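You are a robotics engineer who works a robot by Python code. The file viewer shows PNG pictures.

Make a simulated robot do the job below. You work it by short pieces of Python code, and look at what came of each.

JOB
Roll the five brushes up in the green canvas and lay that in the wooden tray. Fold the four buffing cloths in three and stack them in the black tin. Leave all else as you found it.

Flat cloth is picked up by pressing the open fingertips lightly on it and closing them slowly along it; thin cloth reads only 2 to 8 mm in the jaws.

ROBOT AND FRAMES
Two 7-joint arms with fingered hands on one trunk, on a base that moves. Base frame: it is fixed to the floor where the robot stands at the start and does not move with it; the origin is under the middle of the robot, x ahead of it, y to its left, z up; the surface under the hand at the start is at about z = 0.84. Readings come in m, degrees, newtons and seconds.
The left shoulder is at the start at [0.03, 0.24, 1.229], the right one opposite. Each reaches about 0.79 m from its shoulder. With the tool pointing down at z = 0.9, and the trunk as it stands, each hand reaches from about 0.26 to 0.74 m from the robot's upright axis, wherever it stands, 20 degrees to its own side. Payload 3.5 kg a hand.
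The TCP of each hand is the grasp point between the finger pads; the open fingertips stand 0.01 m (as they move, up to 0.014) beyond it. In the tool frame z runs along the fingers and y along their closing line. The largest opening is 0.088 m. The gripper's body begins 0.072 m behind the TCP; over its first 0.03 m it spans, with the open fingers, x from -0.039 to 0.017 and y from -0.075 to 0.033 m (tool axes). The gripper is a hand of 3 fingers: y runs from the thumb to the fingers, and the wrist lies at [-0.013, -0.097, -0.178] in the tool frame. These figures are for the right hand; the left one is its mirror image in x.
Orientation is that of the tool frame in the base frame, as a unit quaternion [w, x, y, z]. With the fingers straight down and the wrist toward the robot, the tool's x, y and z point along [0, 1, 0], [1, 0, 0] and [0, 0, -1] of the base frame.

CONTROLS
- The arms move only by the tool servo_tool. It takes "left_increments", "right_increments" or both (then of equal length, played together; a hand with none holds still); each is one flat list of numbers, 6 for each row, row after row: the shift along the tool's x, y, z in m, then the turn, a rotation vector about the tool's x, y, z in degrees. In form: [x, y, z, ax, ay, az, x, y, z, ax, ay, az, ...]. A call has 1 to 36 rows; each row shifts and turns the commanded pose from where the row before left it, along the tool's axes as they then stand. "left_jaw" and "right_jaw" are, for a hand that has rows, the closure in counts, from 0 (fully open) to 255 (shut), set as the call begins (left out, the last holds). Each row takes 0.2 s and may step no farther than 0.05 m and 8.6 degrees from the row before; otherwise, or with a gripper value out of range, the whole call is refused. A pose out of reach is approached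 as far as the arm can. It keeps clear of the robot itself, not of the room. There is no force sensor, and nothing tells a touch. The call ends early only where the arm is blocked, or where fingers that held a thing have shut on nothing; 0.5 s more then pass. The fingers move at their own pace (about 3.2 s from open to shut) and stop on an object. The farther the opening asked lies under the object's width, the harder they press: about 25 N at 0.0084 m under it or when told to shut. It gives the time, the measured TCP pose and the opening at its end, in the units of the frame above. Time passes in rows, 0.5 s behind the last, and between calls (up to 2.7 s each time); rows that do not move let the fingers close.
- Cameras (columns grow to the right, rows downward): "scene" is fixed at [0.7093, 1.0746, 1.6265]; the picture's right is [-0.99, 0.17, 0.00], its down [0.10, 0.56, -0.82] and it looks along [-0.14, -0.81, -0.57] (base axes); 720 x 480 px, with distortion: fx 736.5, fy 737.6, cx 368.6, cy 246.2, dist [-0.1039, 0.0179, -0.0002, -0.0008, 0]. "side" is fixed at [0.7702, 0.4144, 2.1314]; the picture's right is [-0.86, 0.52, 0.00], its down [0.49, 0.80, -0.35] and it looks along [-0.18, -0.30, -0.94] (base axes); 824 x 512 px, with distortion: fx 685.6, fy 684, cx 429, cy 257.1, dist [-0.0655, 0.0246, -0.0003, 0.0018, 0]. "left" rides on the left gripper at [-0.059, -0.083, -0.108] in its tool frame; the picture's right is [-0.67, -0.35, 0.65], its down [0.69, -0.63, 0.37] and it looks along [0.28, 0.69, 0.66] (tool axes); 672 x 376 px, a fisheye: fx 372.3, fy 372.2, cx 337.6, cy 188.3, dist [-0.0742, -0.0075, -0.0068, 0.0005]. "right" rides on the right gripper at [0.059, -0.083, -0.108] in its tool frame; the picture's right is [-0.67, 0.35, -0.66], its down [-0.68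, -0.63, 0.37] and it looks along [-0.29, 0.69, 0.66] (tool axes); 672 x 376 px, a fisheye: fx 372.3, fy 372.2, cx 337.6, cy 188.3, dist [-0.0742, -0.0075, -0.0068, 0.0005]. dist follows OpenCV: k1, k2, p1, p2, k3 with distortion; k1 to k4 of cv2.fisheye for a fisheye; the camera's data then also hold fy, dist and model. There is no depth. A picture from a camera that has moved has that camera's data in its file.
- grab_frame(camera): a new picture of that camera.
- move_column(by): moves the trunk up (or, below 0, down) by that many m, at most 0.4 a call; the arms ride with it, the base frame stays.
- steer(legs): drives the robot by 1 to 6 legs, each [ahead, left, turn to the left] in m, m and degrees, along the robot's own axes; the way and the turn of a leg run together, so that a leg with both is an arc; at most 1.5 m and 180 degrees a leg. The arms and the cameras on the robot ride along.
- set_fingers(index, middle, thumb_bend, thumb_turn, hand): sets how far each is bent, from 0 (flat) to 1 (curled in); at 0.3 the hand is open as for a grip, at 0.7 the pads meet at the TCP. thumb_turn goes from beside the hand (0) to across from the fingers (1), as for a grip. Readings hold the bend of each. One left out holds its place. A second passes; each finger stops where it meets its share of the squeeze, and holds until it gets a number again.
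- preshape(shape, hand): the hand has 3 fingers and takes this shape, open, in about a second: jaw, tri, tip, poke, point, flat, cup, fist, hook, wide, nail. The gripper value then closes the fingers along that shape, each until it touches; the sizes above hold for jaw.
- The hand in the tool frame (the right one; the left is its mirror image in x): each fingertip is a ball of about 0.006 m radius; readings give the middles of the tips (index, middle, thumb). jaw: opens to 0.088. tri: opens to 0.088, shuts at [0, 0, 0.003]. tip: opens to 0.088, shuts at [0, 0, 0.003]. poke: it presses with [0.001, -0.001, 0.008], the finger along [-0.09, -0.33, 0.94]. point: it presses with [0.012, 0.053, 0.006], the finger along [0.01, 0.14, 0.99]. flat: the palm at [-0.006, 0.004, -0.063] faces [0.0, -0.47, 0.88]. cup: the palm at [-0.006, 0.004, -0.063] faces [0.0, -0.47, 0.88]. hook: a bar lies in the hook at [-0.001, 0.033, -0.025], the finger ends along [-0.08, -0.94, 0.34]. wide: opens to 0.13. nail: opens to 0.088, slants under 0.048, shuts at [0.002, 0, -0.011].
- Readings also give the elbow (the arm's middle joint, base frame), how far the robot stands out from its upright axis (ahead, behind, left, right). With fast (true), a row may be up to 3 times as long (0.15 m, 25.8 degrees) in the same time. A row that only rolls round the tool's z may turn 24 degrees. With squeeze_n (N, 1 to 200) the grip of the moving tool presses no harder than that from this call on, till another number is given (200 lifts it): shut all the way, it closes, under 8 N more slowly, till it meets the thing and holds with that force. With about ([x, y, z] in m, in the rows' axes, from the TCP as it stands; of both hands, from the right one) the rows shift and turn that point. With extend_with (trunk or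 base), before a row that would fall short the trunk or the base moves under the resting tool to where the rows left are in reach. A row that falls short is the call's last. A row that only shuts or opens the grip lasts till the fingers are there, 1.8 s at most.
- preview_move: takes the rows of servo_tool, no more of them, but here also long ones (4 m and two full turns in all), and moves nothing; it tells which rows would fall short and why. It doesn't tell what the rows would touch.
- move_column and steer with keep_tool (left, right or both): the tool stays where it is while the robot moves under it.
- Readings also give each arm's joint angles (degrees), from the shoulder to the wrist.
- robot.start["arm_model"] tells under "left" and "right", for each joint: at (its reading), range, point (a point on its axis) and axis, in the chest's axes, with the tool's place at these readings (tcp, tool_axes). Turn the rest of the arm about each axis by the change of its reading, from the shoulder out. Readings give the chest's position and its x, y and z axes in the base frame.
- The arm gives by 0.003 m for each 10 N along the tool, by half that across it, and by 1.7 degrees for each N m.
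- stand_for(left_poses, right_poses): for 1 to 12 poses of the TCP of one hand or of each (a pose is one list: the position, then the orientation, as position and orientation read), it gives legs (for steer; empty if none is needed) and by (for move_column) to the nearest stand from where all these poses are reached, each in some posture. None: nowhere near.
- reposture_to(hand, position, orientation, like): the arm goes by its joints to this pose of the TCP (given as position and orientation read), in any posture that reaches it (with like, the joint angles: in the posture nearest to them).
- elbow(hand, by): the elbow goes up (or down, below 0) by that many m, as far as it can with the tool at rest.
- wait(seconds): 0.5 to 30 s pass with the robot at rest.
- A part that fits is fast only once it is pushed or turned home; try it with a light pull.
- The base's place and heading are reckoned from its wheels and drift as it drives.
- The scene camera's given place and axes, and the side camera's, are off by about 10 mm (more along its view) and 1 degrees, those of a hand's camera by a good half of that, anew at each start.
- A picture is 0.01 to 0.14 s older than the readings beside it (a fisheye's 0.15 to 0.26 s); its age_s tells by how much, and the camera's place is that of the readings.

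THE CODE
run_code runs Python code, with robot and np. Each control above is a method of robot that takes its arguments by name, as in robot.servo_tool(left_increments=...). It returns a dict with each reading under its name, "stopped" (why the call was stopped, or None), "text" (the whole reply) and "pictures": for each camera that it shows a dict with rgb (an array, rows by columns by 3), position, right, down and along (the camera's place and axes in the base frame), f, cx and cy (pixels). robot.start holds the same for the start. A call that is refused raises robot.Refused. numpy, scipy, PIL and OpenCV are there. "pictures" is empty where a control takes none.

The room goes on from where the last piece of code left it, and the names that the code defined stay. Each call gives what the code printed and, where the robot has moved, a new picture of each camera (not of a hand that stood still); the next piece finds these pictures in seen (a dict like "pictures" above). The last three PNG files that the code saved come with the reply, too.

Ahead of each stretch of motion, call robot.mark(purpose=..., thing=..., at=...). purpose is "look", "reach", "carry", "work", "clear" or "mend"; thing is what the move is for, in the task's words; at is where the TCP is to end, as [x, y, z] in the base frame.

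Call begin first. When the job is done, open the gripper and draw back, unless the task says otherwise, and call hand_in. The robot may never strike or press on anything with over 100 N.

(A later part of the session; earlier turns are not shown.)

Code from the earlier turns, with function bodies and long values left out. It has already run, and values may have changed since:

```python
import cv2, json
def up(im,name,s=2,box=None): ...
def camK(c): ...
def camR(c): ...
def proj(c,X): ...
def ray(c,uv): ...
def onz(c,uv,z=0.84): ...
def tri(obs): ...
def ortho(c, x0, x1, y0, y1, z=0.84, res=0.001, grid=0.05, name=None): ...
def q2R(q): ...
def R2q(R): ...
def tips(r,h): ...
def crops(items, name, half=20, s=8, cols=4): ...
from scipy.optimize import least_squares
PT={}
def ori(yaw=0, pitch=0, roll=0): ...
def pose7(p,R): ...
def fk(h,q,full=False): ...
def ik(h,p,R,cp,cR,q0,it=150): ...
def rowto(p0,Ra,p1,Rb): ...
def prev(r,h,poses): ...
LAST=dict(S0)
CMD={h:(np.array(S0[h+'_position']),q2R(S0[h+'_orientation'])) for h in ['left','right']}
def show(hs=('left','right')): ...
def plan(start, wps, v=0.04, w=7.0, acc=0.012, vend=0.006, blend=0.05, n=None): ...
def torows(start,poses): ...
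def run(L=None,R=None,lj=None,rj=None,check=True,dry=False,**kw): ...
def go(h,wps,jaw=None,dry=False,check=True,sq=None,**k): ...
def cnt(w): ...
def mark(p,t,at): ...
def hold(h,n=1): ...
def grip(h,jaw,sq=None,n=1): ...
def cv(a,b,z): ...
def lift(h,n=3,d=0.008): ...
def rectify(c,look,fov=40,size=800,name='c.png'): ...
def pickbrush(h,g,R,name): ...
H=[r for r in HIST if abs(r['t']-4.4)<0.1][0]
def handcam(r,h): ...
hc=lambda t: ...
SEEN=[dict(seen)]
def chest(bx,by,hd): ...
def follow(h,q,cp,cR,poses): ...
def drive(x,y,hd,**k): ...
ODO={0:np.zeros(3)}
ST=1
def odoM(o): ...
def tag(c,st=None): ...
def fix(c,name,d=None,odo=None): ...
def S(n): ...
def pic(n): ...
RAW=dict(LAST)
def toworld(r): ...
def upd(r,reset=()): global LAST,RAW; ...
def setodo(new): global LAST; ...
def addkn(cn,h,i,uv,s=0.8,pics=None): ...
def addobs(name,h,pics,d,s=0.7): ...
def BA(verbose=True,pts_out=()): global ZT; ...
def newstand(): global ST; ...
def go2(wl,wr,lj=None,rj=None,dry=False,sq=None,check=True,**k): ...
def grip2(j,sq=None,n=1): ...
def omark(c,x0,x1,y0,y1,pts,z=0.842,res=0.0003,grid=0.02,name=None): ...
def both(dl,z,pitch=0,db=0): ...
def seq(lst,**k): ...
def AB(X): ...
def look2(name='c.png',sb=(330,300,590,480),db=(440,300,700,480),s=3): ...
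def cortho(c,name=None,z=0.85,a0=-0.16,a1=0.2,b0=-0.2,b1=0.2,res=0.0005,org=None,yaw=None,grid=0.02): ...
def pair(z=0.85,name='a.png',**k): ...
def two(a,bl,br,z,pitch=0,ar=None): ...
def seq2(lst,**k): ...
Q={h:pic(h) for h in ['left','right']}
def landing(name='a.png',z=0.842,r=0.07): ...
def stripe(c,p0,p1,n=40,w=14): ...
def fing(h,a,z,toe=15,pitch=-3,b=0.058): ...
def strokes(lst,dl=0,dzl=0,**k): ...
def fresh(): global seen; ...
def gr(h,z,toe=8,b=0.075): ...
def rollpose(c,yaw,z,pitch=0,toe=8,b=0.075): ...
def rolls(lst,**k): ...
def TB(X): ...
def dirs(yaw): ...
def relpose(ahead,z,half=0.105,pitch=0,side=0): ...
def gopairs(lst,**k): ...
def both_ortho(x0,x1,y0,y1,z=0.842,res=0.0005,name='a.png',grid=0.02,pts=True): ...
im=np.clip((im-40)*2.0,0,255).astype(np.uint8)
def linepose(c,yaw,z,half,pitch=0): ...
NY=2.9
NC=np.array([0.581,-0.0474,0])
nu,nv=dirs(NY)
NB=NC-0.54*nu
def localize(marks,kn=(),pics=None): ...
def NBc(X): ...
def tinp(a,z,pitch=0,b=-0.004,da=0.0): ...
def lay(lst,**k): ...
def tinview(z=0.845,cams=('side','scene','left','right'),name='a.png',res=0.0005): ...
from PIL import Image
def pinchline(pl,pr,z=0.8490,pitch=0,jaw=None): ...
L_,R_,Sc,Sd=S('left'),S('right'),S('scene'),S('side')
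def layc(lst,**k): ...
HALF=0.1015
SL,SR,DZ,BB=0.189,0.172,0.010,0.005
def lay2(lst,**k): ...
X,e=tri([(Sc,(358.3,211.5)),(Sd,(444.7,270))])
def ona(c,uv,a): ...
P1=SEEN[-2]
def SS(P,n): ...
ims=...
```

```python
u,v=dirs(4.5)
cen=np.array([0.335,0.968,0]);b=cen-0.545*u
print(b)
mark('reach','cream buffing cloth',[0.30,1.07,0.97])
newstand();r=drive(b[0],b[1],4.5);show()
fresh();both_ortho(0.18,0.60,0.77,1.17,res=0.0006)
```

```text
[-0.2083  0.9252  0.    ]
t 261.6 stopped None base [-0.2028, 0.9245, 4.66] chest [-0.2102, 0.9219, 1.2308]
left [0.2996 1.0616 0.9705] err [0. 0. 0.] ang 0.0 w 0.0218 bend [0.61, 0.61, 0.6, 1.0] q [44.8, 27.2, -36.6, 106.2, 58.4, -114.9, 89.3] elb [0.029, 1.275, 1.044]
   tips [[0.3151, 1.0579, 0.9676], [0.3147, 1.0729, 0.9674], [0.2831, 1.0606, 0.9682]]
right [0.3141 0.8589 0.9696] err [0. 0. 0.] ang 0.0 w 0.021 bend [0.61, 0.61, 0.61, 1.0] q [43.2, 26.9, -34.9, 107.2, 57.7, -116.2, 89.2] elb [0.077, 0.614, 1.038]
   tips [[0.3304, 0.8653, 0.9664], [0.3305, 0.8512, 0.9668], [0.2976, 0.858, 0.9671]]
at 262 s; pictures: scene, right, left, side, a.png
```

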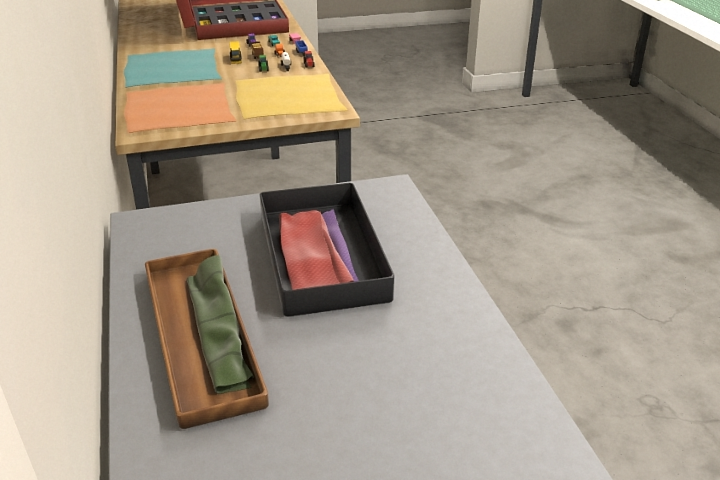

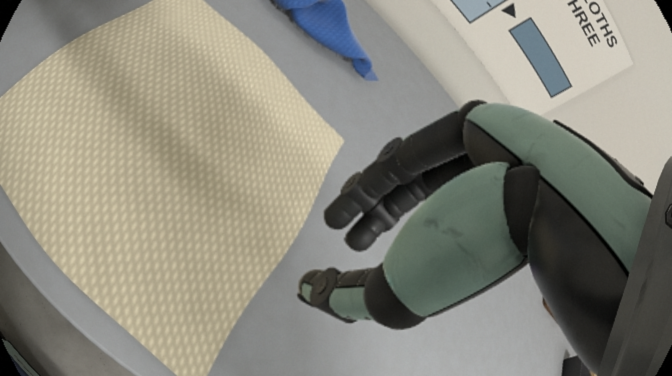

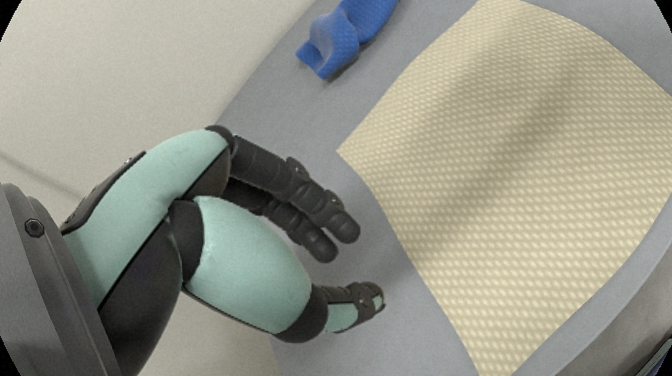

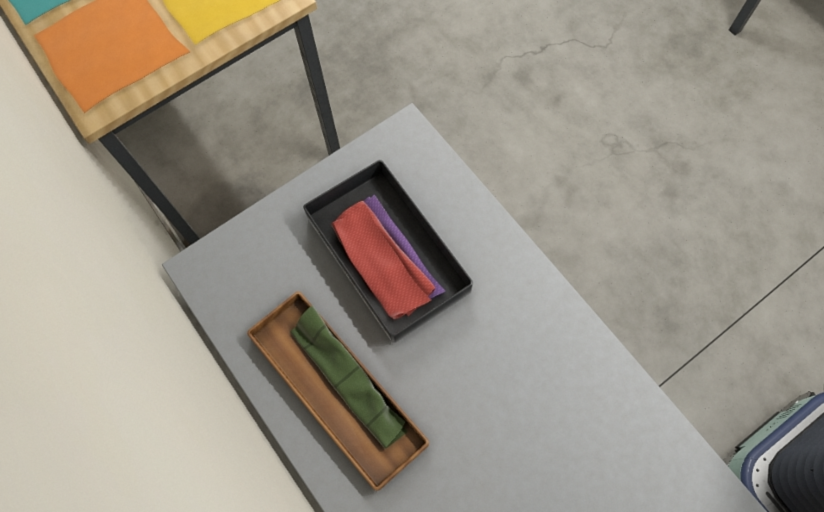

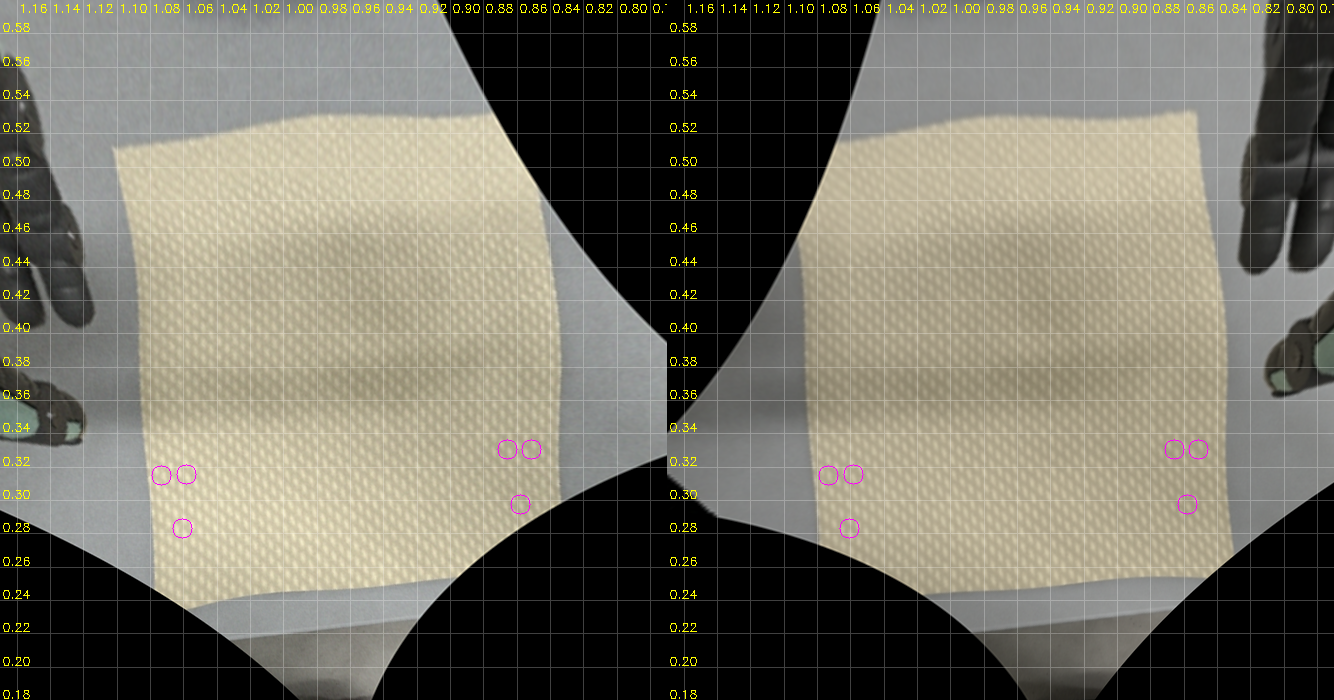

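```python
PB0=dict(seen);PB0S={k:S(k) for k in seen}
pl=np.array([0.324,1.0555]);pr=np.array([0.343,0.859])
mark('reach','cream buffing cloth',[pl[0],pl[1],0.849])
yw=pinchline(pl,pr,jaw=cnt(0.034));print(yw)
landing()
```

```text
t 264.1 stopped None base [-0.2029, 0.9245, 4.66] chest [-0.2116, 0.9229, 1.2309]
left [0.3233 1.0567 0.8504] err [-0.66  1.16  1.4 ] ang 0.0 w 0.0355 bend [0.55, 0.54, 0.53, 1.0] q [41.1, 23.4, -45.5, 87.4, 38.8, -87.8, 80.9] elb [0.014, 1.257, 1.02]
   tips [[0.3463, 1.0536, 0.8477], [0.3464, 1.0691, 0.8472], [0.2999, 1.0546, 0.8483]]
right [0.343  0.8599 0.8505] err [-0.04  0.93  1.5 ] ang 0.2 w 0.0349 bend [0.54, 0.55, 0.54, 1.0] q [39.7, 25.2, -43.2, 88.1, 39.3, -85.6, 76.0] elb [0.06, 0.619, 1.019]
   tips [[0.3649, 0.8673, 0.8475], [0.367, 0.8536, 0.8483], [0.3192, 0.8575, 0.8482]]
5.522880821788175
at 264 s; pictures: scene, right, left, side, a.png
```

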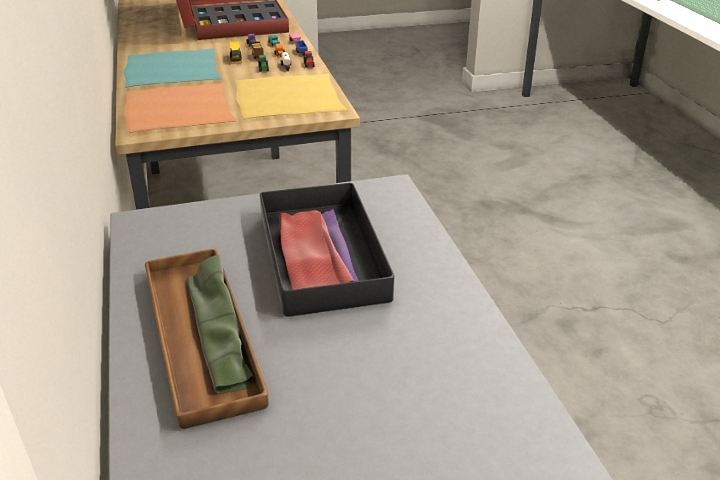

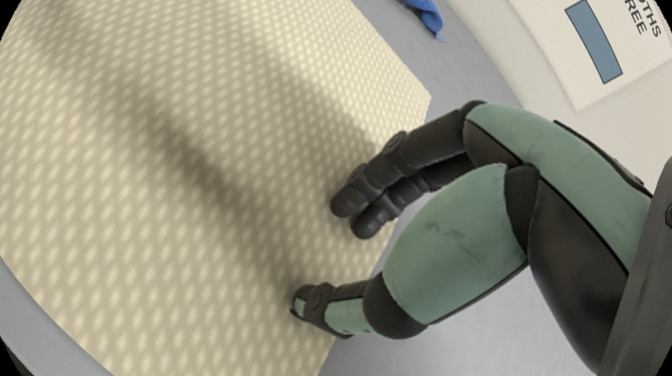

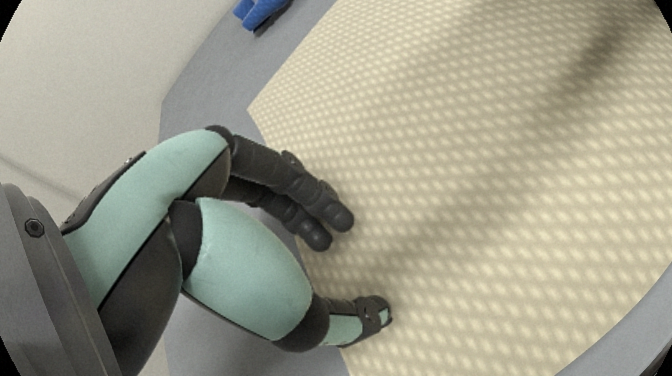

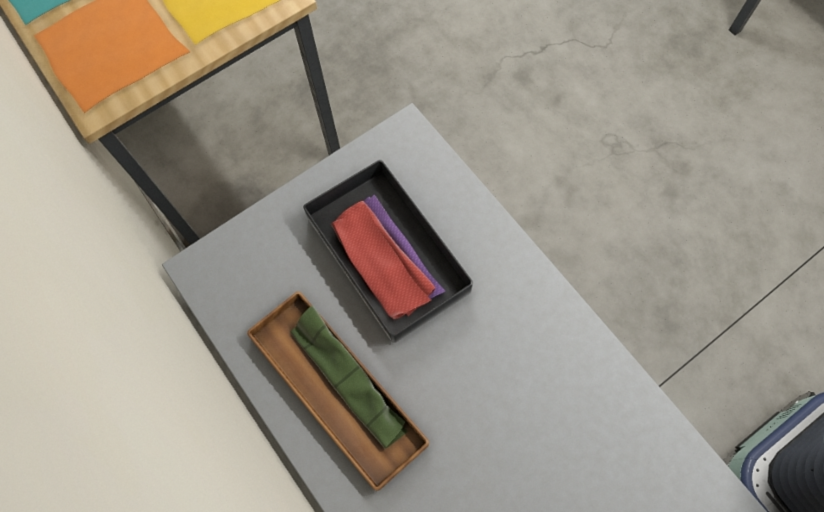

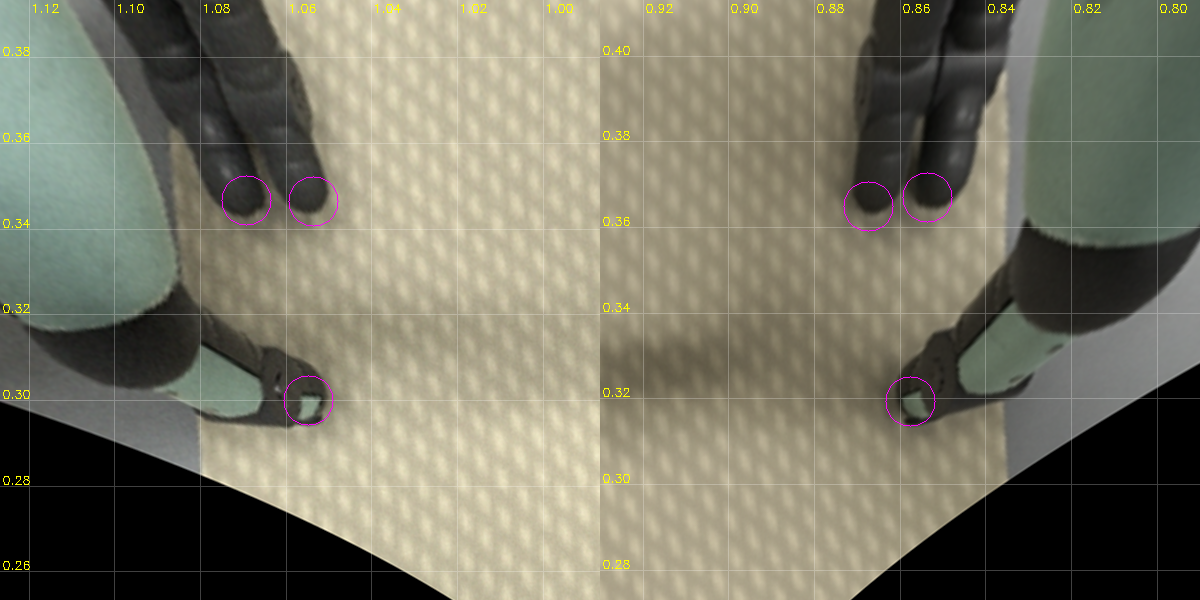

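```python
mark('work','cream buffing cloth',CMD['left'][0])
grip2(255,6,n=14);show()
```

```text
t 269.0 stopped None base [-0.2029, 0.9245, 4.66] chest [-0.2124, 0.923, 1.2308]
left [0.3229 1.0564 0.8515] err [-1.06  0.87  2.5 ] ang 0.1 w 0.0 bend [0.7, 0.71, 0.7, 1.0] q [41.2, 23.4, -45.4, 87.4, 39.1, -88.0, 80.9] elb [0.015, 1.256, 1.021]
   tips [[0.326, 1.0516, 0.8479], [0.3238, 1.0657, 0.849], [0.3139, 1.0552, 0.8476]]
right [0.3428 0.8605 0.8512] err [-0.24  1.54  2.2 ] ang 0.2 w 0.0 bend [0.69, 0.7, 0.7, 1.0] q [39.7, 25.2, -43.2, 88.0, 39.4, -85.6, 76.0] elb [0.061, 0.619, 1.019]
   tips [[0.3473, 0.8659, 0.8475], [0.3471, 0.8518, 0.8466], [0.3339, 0.8595, 0.8477]]
at 269 s; pictures: scene, right, left, side
```

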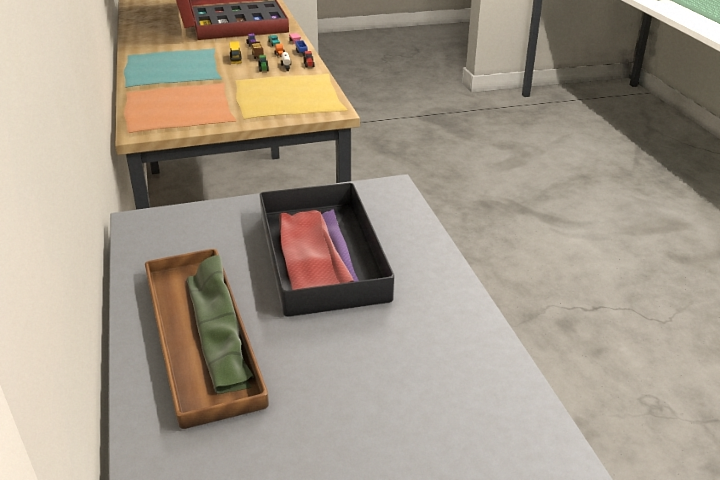

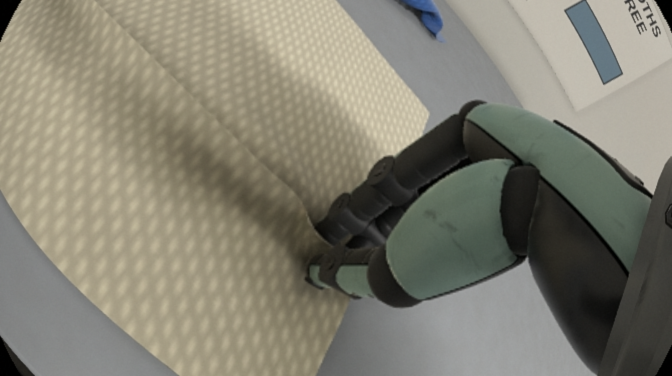

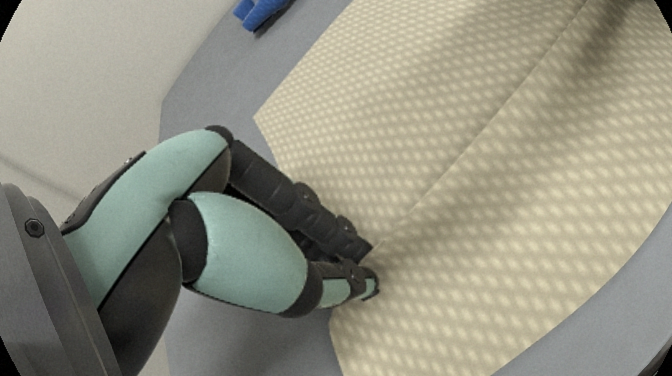

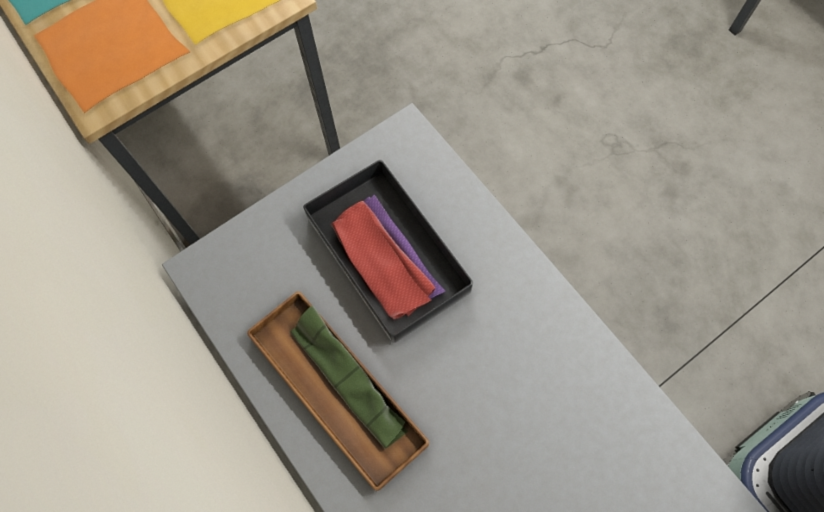

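```python
HALF=np.linalg.norm(pl-pr)/2;c0=np.r_[(pl+pr)/2,0];uu,_=dirs(yw);print(HALF)
mark('carry','cream buffing cloth',relpose(0.52,1.105,HALF)[0][0])
gopairs([linepose(c0,yw,0.865,HALF),linepose(c0+0.01*uu,yw,0.93,HALF+0.001),relpose(0.52,1.105,HALF+0.002)],lj=255,rj=255,sq=15,v=0.025,acc=0.004,vend=0.002,blend=0.04);show()
fresh();PB1S={k:S(k) for k in seen}
```

```text
0.09870821900936118
t 272.6 stopped None base [-0.2029, 0.9245, 4.66] chest [-0.21, 0.9233, 1.2302]
left [0.3075 1.0681 1.1055] err [0.2707 1.0185 0.5   ] ang 0.2 w 0.0 bend [0.7, 0.73, 0.7, 1.0] q [60.0, 28.3, -27.9, 107.2, 86.1, -140.6, 104.1] elb [0.081, 1.266, 1.113]
   tips [[0.3105, 1.0633, 1.1019], [0.3027, 1.0778, 1.1046], [0.3001, 1.0692, 1.1026]]
right [0.3229 0.8684 1.1051] err [-0.7129  1.9891  0.1   ] ang 0.2 w 0.0 bend [0.7, 0.7, 0.7, 1.0] q [60.4, 27.8, -28.5, 107.0, 86.2, -141.5, 105.3] elb [0.133, 0.636, 1.114]
   tips [[0.3261, 0.873, 1.1017], [0.3272, 0.8587, 1.1012], [0.3144, 0.8662, 1.1026]]
at 273 s; pictures: scene, right, left, side
```

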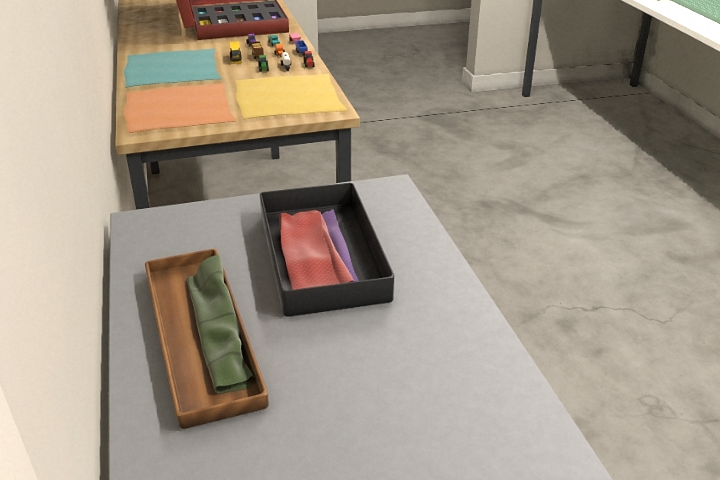

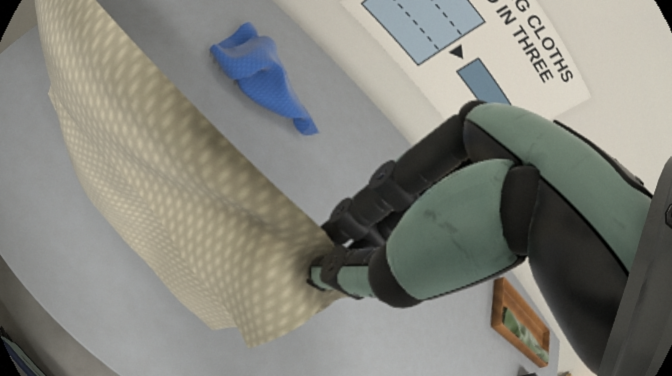

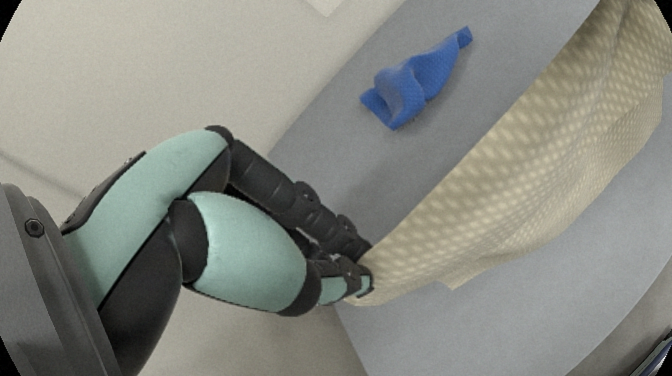

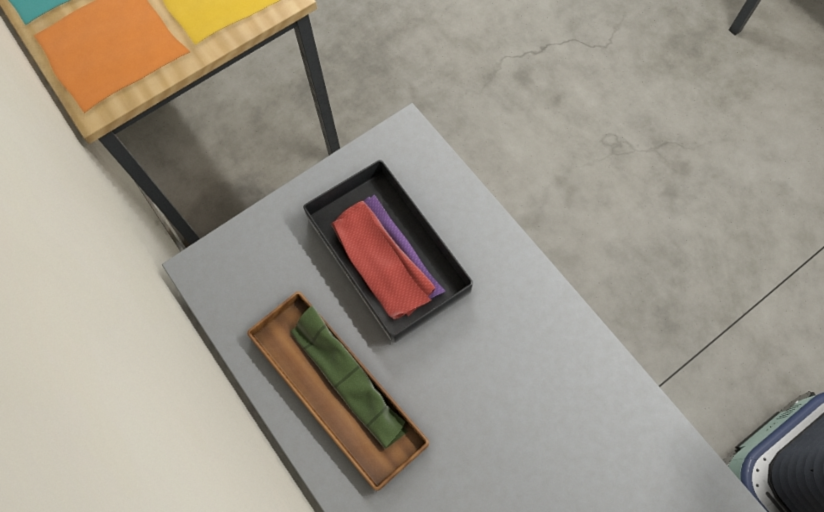

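```python
mark('carry','cream buffing cloth',[0.555,0.05,1.105])
newstand();r=drive(NB[0],NB[1],NY);show();fresh()
def chk(name='a.png'):
    its=[]
    for h in ['left','right']:
        c=S('scene');tp=proj(c,tips(LAST,h));its.append((c,tp.mean(0),'scene '+h,tp))
        c=S('side');tp=proj(c,tips(LAST,h));its.append((c,tp.mean(0),'side '+h,tp))
    c=S('right');its.append((c,proj(c,PT['tab_fr'])[0],'tab_fr'))
    crops(its,name,half=24,s=8,cols=3)
chk();tinview(0.897,name='b.png')
```

```text
t 278.1 stopped None base [0.04, -0.0698, 4.26] chest [0.0306, -0.0657, 1.2302]
left [0.5498 0.0725 1.1052] err [0. 0. 0.] ang 0.0 w 0.0 bend [0.7, 0.73, 0.7, 1.0] q [60.0, 28.3, -27.9, 107.1, 86.1, -140.6, 104.1] elb [0.326, 0.272, 1.113]
   tips [[0.5528, 0.0677, 1.1016], [0.5452, 0.0822, 1.1043], [0.5424, 0.0736, 1.1023]]
right [ 0.563  -0.1276  1.1054] err [0. 0. 0.] ang 0.0 w 0.0 bend [0.7, 0.7, 0.7, 1.0] q [60.4, 27.8, -28.5, 106.9, 86.2, -141.4, 105.3] elb [0.371, -0.358, 1.114]
   tips [[0.5663, -0.1229, 1.102], [0.5673, -0.1373, 1.1015], [0.5545, -0.1296, 1.1029]]
at 278 s; pictures: scene, right, left, side, a.png, b.png
```

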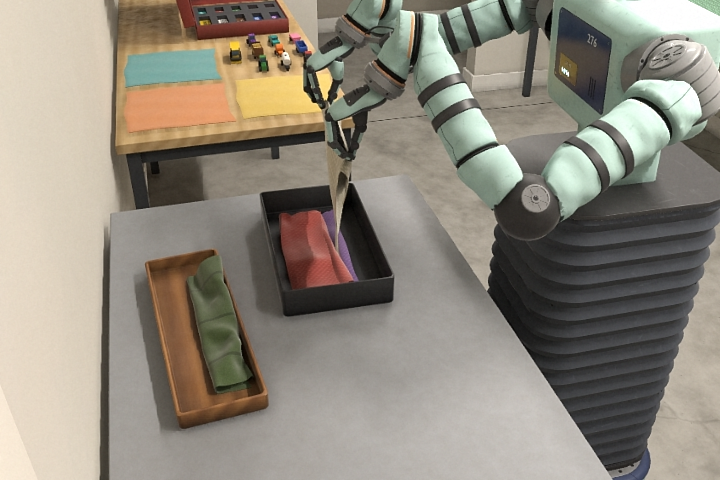

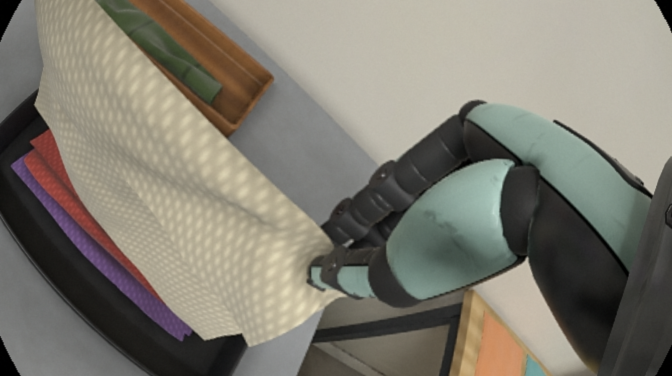

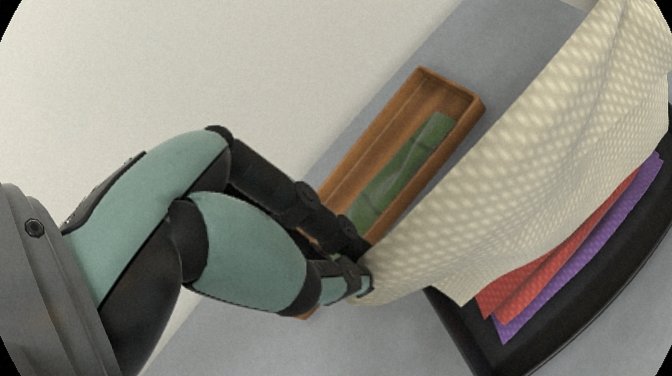

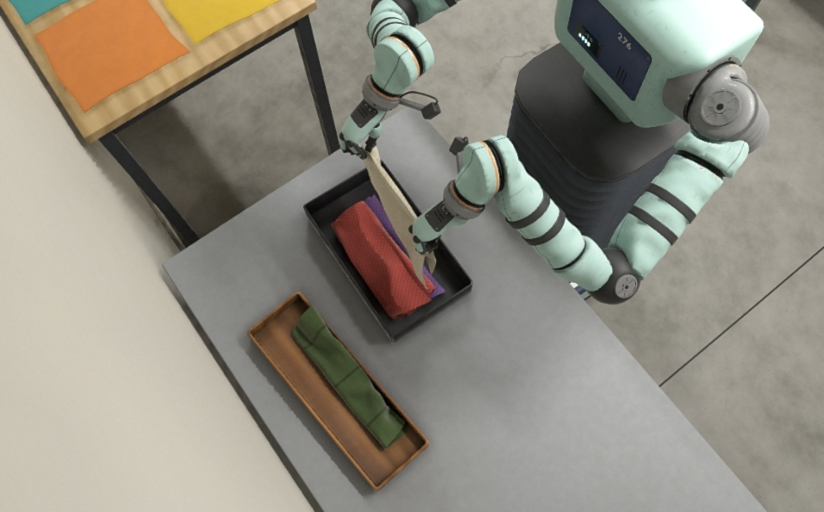

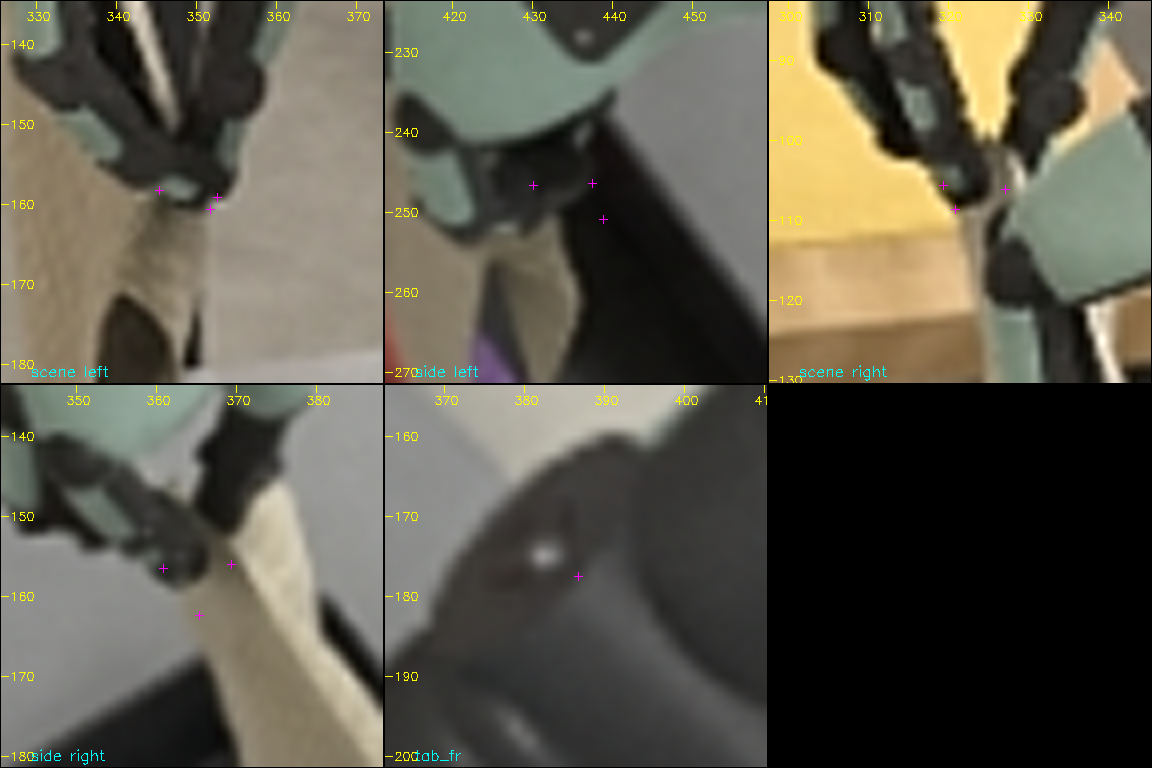

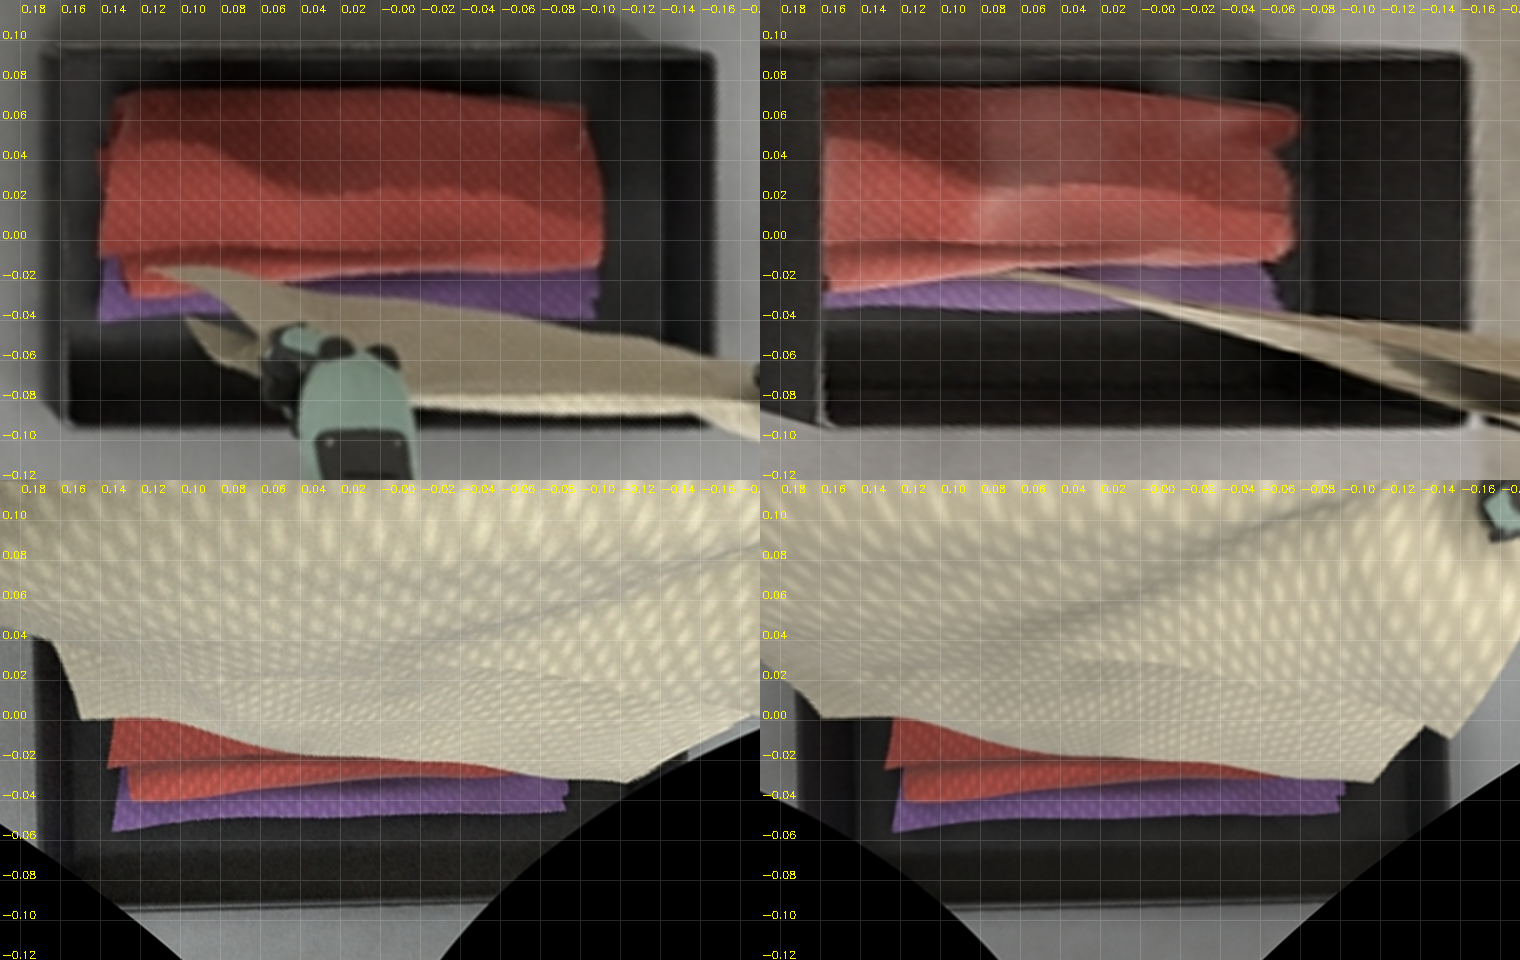

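```python
for i,P in enumerate(SEEN[-8:]): print(i-8,[np.round(P[k]['position'],3) for k in P if k=='left'],P['left'].get('st') if 'left' in P else None)
L_,R_,Sc,Sd=S('left'),S('right'),S('scene'),S('side')
crops([(L_,(504,343),'L pnl'),(R_,(11,165),'R pnl'),(L_,(663,160),'L pnr'),(R_,(181,340),'R pnr'),(L_,(419,68),'L trayFR'),(R_,(273,78),'R trayFR'),(Sd,(298,293),'sd trayFR?'),(Sd,(372,196),'sd pnr'),
 (L_,(461,306),'L long l'),(R_,(36,103),'R long l'),(Sc,(334,250),'sc long l'),(Sd,(425,289),'sd long l'),(R_,(206,339),'R long r'),(L_,(663,135),'L long r'),(Sd,(432,272),'sd short l'),(R_,(248,346),'R short r')],'a.png',half=18,s=9,cols=4)
```

```text
-8 [array([0.479, 0.732, 1.077])] None
-7 [array([0.476, 0.021, 1.208])] None
-6 [array([0.457, 0.011, 1.062])] None
-5 [array([0.556, 0.017, 0.981])] None
-4 [array([0.485, 0.014, 1.078])] None
-3 [array([0.229, 1.014, 1.078])] None
-2 [array([0.238, 1.02 , 1.213])] None
-1 [array([0.49 , 0.028, 1.213])] None
at 278 s; pictures: a.png
```

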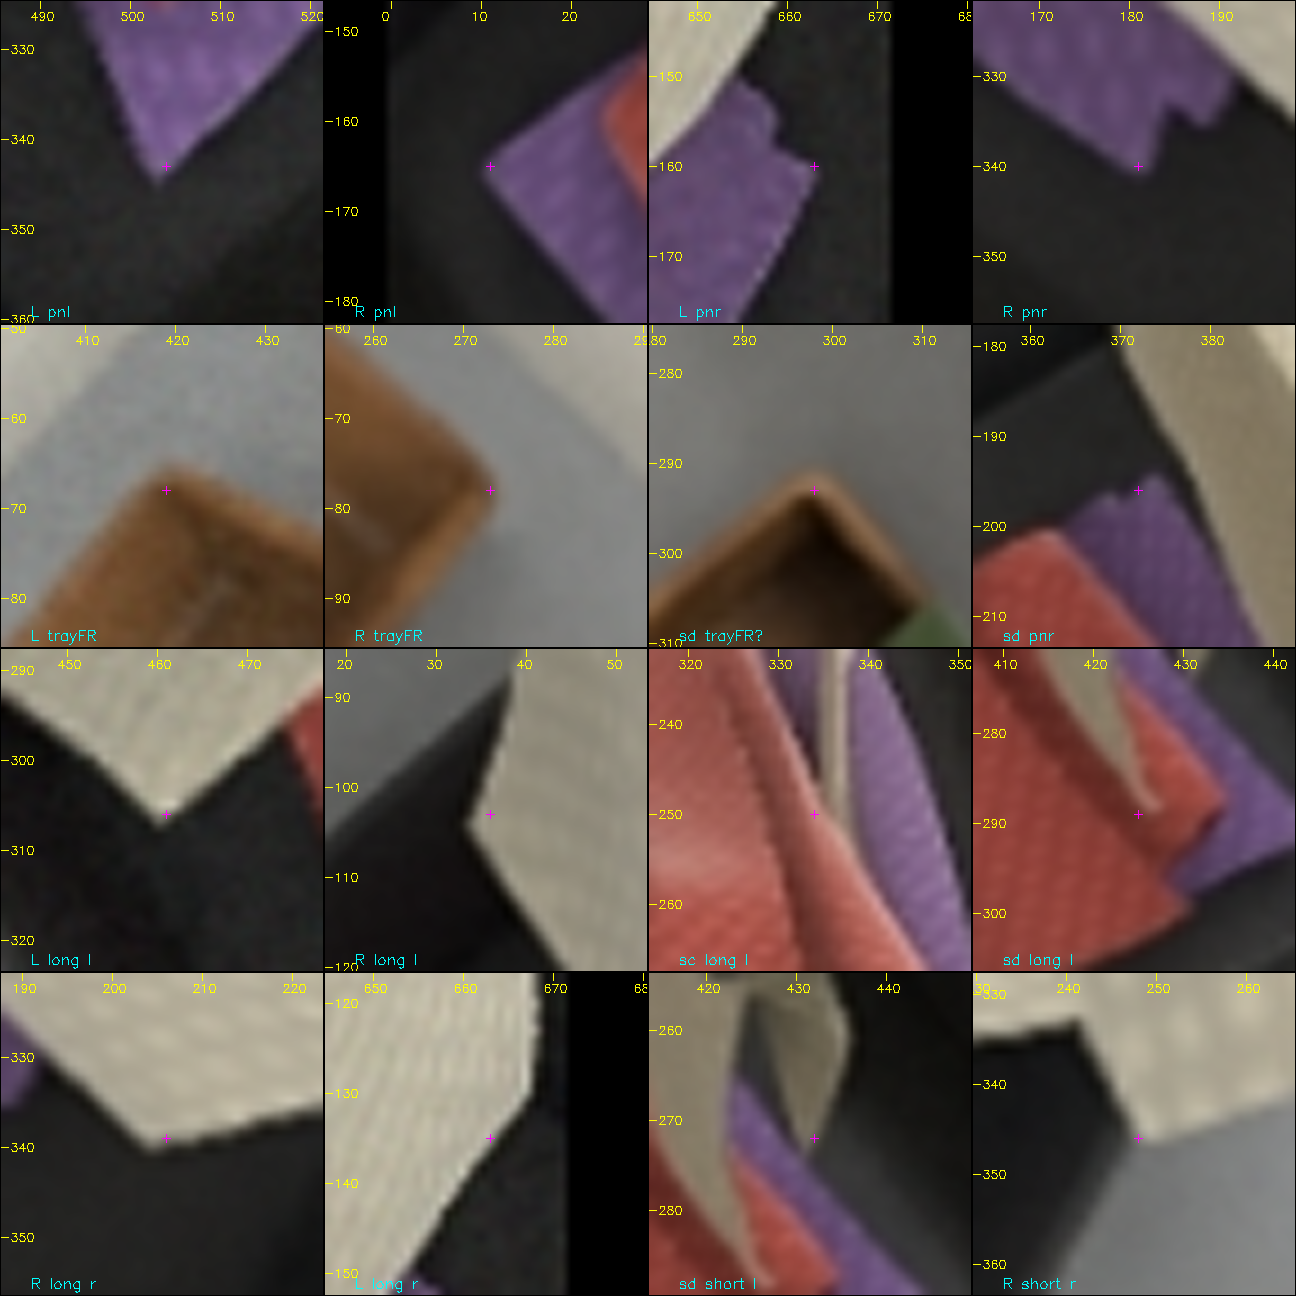

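```python
def localize2(obs,kn=()):
    o0=ODO[ST].copy()
    def res(o):
        od={ST:o};r=list((o-o0)/[0.05,0.05,0.08]);M,t=odoM(o)
        for ob in obs:
            cs=[(fix(tag(seen[n]),n,None,od),uv) for n,uv in ob];X,_=tri(cs)
            for c,uv in cs: r+=list(proj(c,X)[0]-uv)
        for cn,h,i,uv in kn: r+=list((proj(fix(tag(seen[cn]),cn),M@tips(RAW,h)[i]+t)[0]-uv)/1.5)
        return np.array(r)
    s=least_squares(res,o0,x_scale=0.01);b0=LAST['robot x, y, heading'];setodo(s.x);print('res',res(s.x)[3:].round(1),'base',b0,'->',LAST['robot x, y, heading'])
obs=[[('left',(503,345)),('right',(10,165)),('side',(445.5,290))],[('left',(663.3,160)),('right',(181.5,341)),('side',(374.5,194.5))],[('left',(460.5,307.3)),('right',(33.5,104)),('side',(427,289.5))]]
localize2(obs,kn=[('scene','right',0,(322.5,105)),('scene','left',1,(350.5,157.5))])
L_,R_,Sc,Sd=S('left'),S('right'),S('scene'),S('side')
for nm,ob in zip(['pnl','pnr','long l'],obs):
    X,e=tri([(S(n),uv) for n,uv in ob]);print(nm,NBc(X),np.round(e,4))
X,e=tri([(L_,(667.5,131)),(R_,(204,340.5))]);print('long r',NBc(X),np.round(e,4))
print(NBc(LAST['left_position']),NBc(LAST['right_position']))
chk()
# stack surface from the pictures after the salmon was laid
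P=SEEN[-4]
ims=[]
for z in (0.855,0.862,0.869,0.876):
    a=cortho(SS(P,'left'),z=z,org=NC,yaw=NY,a0=-0.06,a1=0.09,b0=-0.15,b1=0.15,res=0.0005,grid=1).astype(float)
    b=cortho(SS(P,'right'),z=z,org=NC,yaw=NY,a0=-0.06,a1=0.09,b0=-0.15,b1=0.15,res=0.0005,grid=1).astype(float)
print(P['left'].keys())
```

```text
res [ 0.   0.1 -0.3  0.1 -0.3  0.   0.3  0.5  0.4 -0.4  0.  -0.  -0.3 -0.3  0.3  0.2  0.4 -0.  -0.1  0.4 -0.3 -0.2] base [0.04, -0.0698, 4.26] -> [0.0374, -0.0694, 2.88]
pnl [[-0.0494  0.131   0.8593]] [0.0001 0.0004 0.0006]
pnr [[-0.0451 -0.1178  0.8702]] [0.0006 0.0006 0.    ]
long l [[-0.0087  0.1283  0.9275]] [0.0004 0.0005 0.0007]
long r [[-0.0429 -0.1207  0.9216]] [0.0001 0.0001]
[[-0.025   0.1092  1.1052]] [[-0.0268 -0.0913  1.1054]]
dict_keys(['position', 'right', 'down', 'along', 'f', 'cx', 'cy', 'fy', 'dist', 'model', 'age_s', 'rgb'])
at 278 s; pictures: a.png
```

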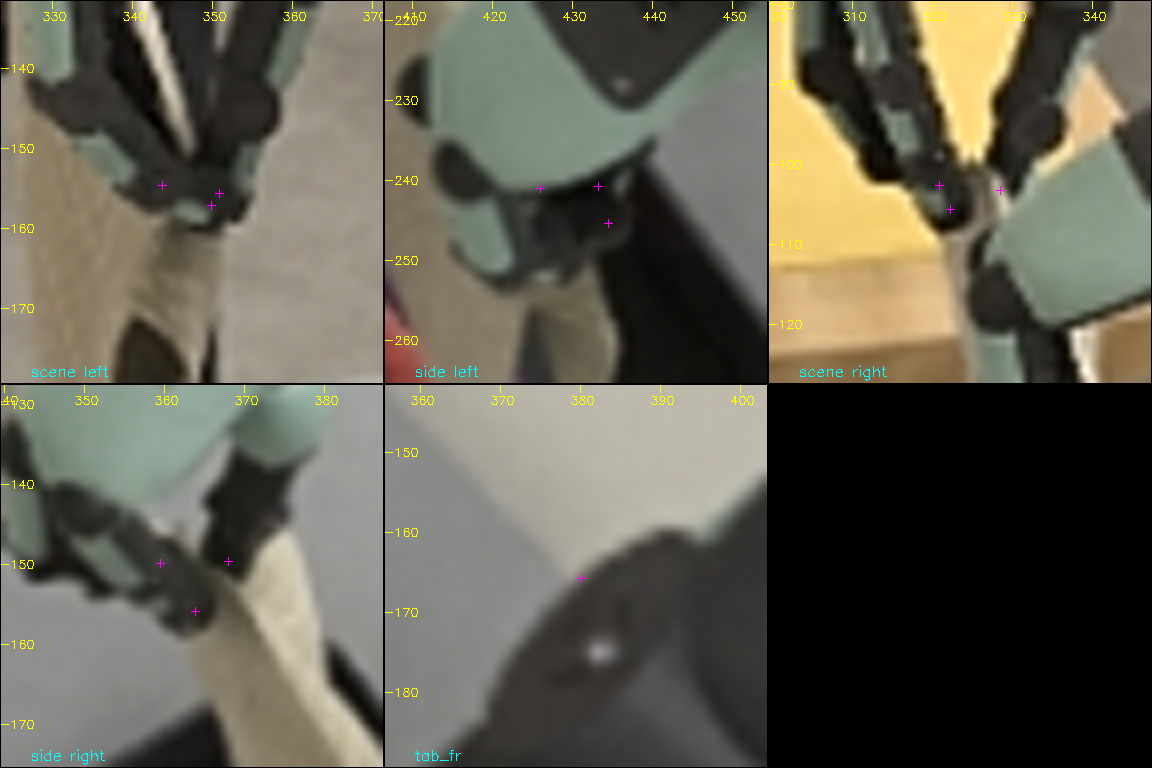

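```python
def hmap(cams,org,yaw,a0,a1,b0,b1,zs,res=0.001,win=11):
    best=None;C=[]
    u,v=dirs(yaw);A,B=np.meshgrid(np.arange(a1,a0,-res),np.arange(b1,b0,-res),indexing='ij')
    X=np.array([org[0],org[1],0])+A.reshape(-1,1)*u+B.reshape(-1,1)*v
    gs=[cv2.GaussianBlur(np.ascontiguousarray(c['rgb']).astype(np.float32),(0,0),0.7).mean(2) for c in cams]
    for z in zs:
        X[:,2]=z;I=[]
        for c,g in zip(cams,gs):
            uv=proj(c,X).reshape(A.shape+(2,)).astype(np.float32);I.append(cv2.remap(g,uv[...,0],uv[...,1],cv2.INTER_LINEAR))
        f=lambda x:cv2.GaussianBlur(x,(0,0),win/2.5)
        I=[i-cv2.GaussianBlur(i,(0,0),6) for i in I];s=0;k=0
        for i in range(len(I)):
            for j in range(i):
                s=s+f(I[i]*I[j])/np.sqrt(f(I[i]**2)*f(I[j]**2)+1e-3);k+=1
        C.append(s/k)
    C=np.array(C);return np.array(zs)[C.argmax(0)],C.max(0),A,B,C
P=SEEN[-4]
```

```text
at 278 s; pictures: none, as the robot has not moved
```

```python
import matplotlib;matplotlib.use('Agg');import matplotlib.pyplot as plt
cams=[fix(tag(P[n],ST-2),n) for n in('left','right')]
zs=np.arange(0.842,0.900,0.001)
H,Q,A,B,C=hmap(cams,NC,NY,-0.06,0.09,-0.14,0.14,zs,win=22)
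fig,ax=plt.subplots(2,1,figsize=(11,11))
im=ax[0].imshow(np.where(Q>0.5,H,np.nan),extent=(0.14,-0.14,-0.06,0.09),cmap='turbo');plt.colorbar(im,ax=ax[0])
ax[1].imshow(cortho(cams[0],z=0.868,org=NC,yaw=NY,a0=-0.06,a1=0.09,b0=-0.14,b1=0.14,res=0.0005,grid=1),extent=(0.14,-0.14,-0.06,0.09))
plt.tight_layout();plt.savefig('a.png',dpi=90);plt.close()
```

```text
Traceback (most recent call last):
  File "code117", line 1, in <module>
    import matplotlib;matplotlib.use('Agg');import matplotlib.pyplot as plt
    ^^^^^^^^^^^^^^^^^
ModuleNotFoundError: No module named 'matplotlib'
at 278 s; pictures: none, as the robot has not moved
```

```python
cams=[fix(tag(P[n],ST-2),n) for n in('left','right')]
zs=np.arange(0.842,0.900,0.001)
H,Q,A,B,C=hmap(cams,NC,NY,-0.06,0.09,-0.14,0.14,zs,win=22)
def ptab(H,Q,A,B,st=10,sb=20,th=0.5):
    print('     '+' '.join('%4d'%round(b*1000) for b in B[0,::sb]))
    for i in range(0,H.shape[0],st): print('%4d '%round(A[i,0]*1000)+' '.join(('%4d'%round((h-0.843)*1000) if q>th else '   .') for h,q in zip(H[i,::sb],Q[i,::sb])))
ptab(H,Q,A,B)
```

```text
140  120  100   80   60   40   20    0  -20  -40  -60  -80 -100 -120
  90    8   11    9   10   11   57   57   57   57   57   57   12    3    .
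  80   10   15   10   11   12   57   57   57   57   57   57   12    3   27
  70   15   17   12   13   13   57   57   15   13   15   20   22   29   30
  60   16   17   12   12   14   17   17   15   13   14   19   22   30   30
  50   16   16   11   29   16   19   18   15   12   11   38   18   29   16
  40   14   15   11   31   15   19   37   35   11   10   41   16   19   18
  30   13   13   11   11   15   20   18   35   10    9   10   14   19   20
  20   13   13   11   10   14   19   17   13   10    9    9   12   19   21
  10   14   13   11   11   14   18   16   12   31   31   10   13   18   21
   0   15   14   12   12   14   18   16   13   49   31   33   14   18   21
 -10   16   16   16   32   19   20   18   16   16   17   16   15   17   19
 -20   16   17   20   21   21   21   19   18   18   17   16   14   14   15
 -30   12   12   19   21   19   18   18   18   18   17   16   13   14   17
 -40   11   11   15   16   17   17   18   19   19   17   17   15   15   19
 -50   11   12   15   17   18   18   39   19   20   18   37   16   17   20
at 278 s; pictures: none, as the robot has not moved
```

```python
HALF=0.1002;BB=0.010
tl,tr=0.860+0.178,0.860+0.184
mark('work','cream buffing cloth',linepose(NC-0.045*nu+BB*nv,NY,0.955,HALF)[0][0])
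def lay2(lst,**k):
    out=[]
    for (al,zl),(ar,zr) in lst:
        h=np.sqrt(HALF**2-((al-ar)/2)**2-((zl-zr)/2)**2)
        out.append((linepose(NC+al*nu+BB*nv,NY,zl,h)[0],linepose(NC+ar*nu+BB*nv,NY,zr,h)[1]))
    return gopairs(out,**k)
lay2([((0.025,1.09),(0.04,1.093)),((0.040,tl+0.03),(0.064,tr+0.03)),((0.040,tl+0.006),(0.064,tr+0.006))],v=0.014)
lay2([((0.036,tl-0.001),(0.060,tr-0.001)),((0.026,tl-0.005),(0.046,tr-0.005)),((0.014,tl-0.016),(0.030,tr-0.016)),((-0.045,0.955),(-0.045,0.959))],v=0.012,blend=0.006);show()
fresh();tinview(0.862)
```

```text
t 283.7 stopped None base [0.0374, -0.0694, 2.88] chest [0.0279, -0.0661, 1.2302]
left [0.5305 0.0589 0.9546] err [ 0.0067 -1.4423 -0.4   ] ang 0.4 w 0.0 bend [0.7, 0.73, 0.7, 1.0] q [41.3, 26.5, -36.4, 108.0, 55.7, -115.5, 89.6] elb [0.266, 0.277, 1.029]
   tips [[0.5333, 0.0541, 0.951], [0.526, 0.0687, 0.9538], [0.5231, 0.0602, 0.9517]]
right [ 0.5412 -0.14    0.9588] err [ 0.5499 -0.2388 -0.2   ] ang 0.1 w 0.0 bend [0.7, 0.7, 0.7, 1.0] q [41.9, 25.8, -36.1, 107.7, 55.8, -115.4, 88.9] elb [0.298, -0.382, 1.03]
   tips [[0.5445, -0.1354, 0.9554], [0.5453, -0.1498, 0.9549], [0.5327, -0.1419, 0.9563]]
at 284 s; pictures: scene, right, left, side, a.png
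```

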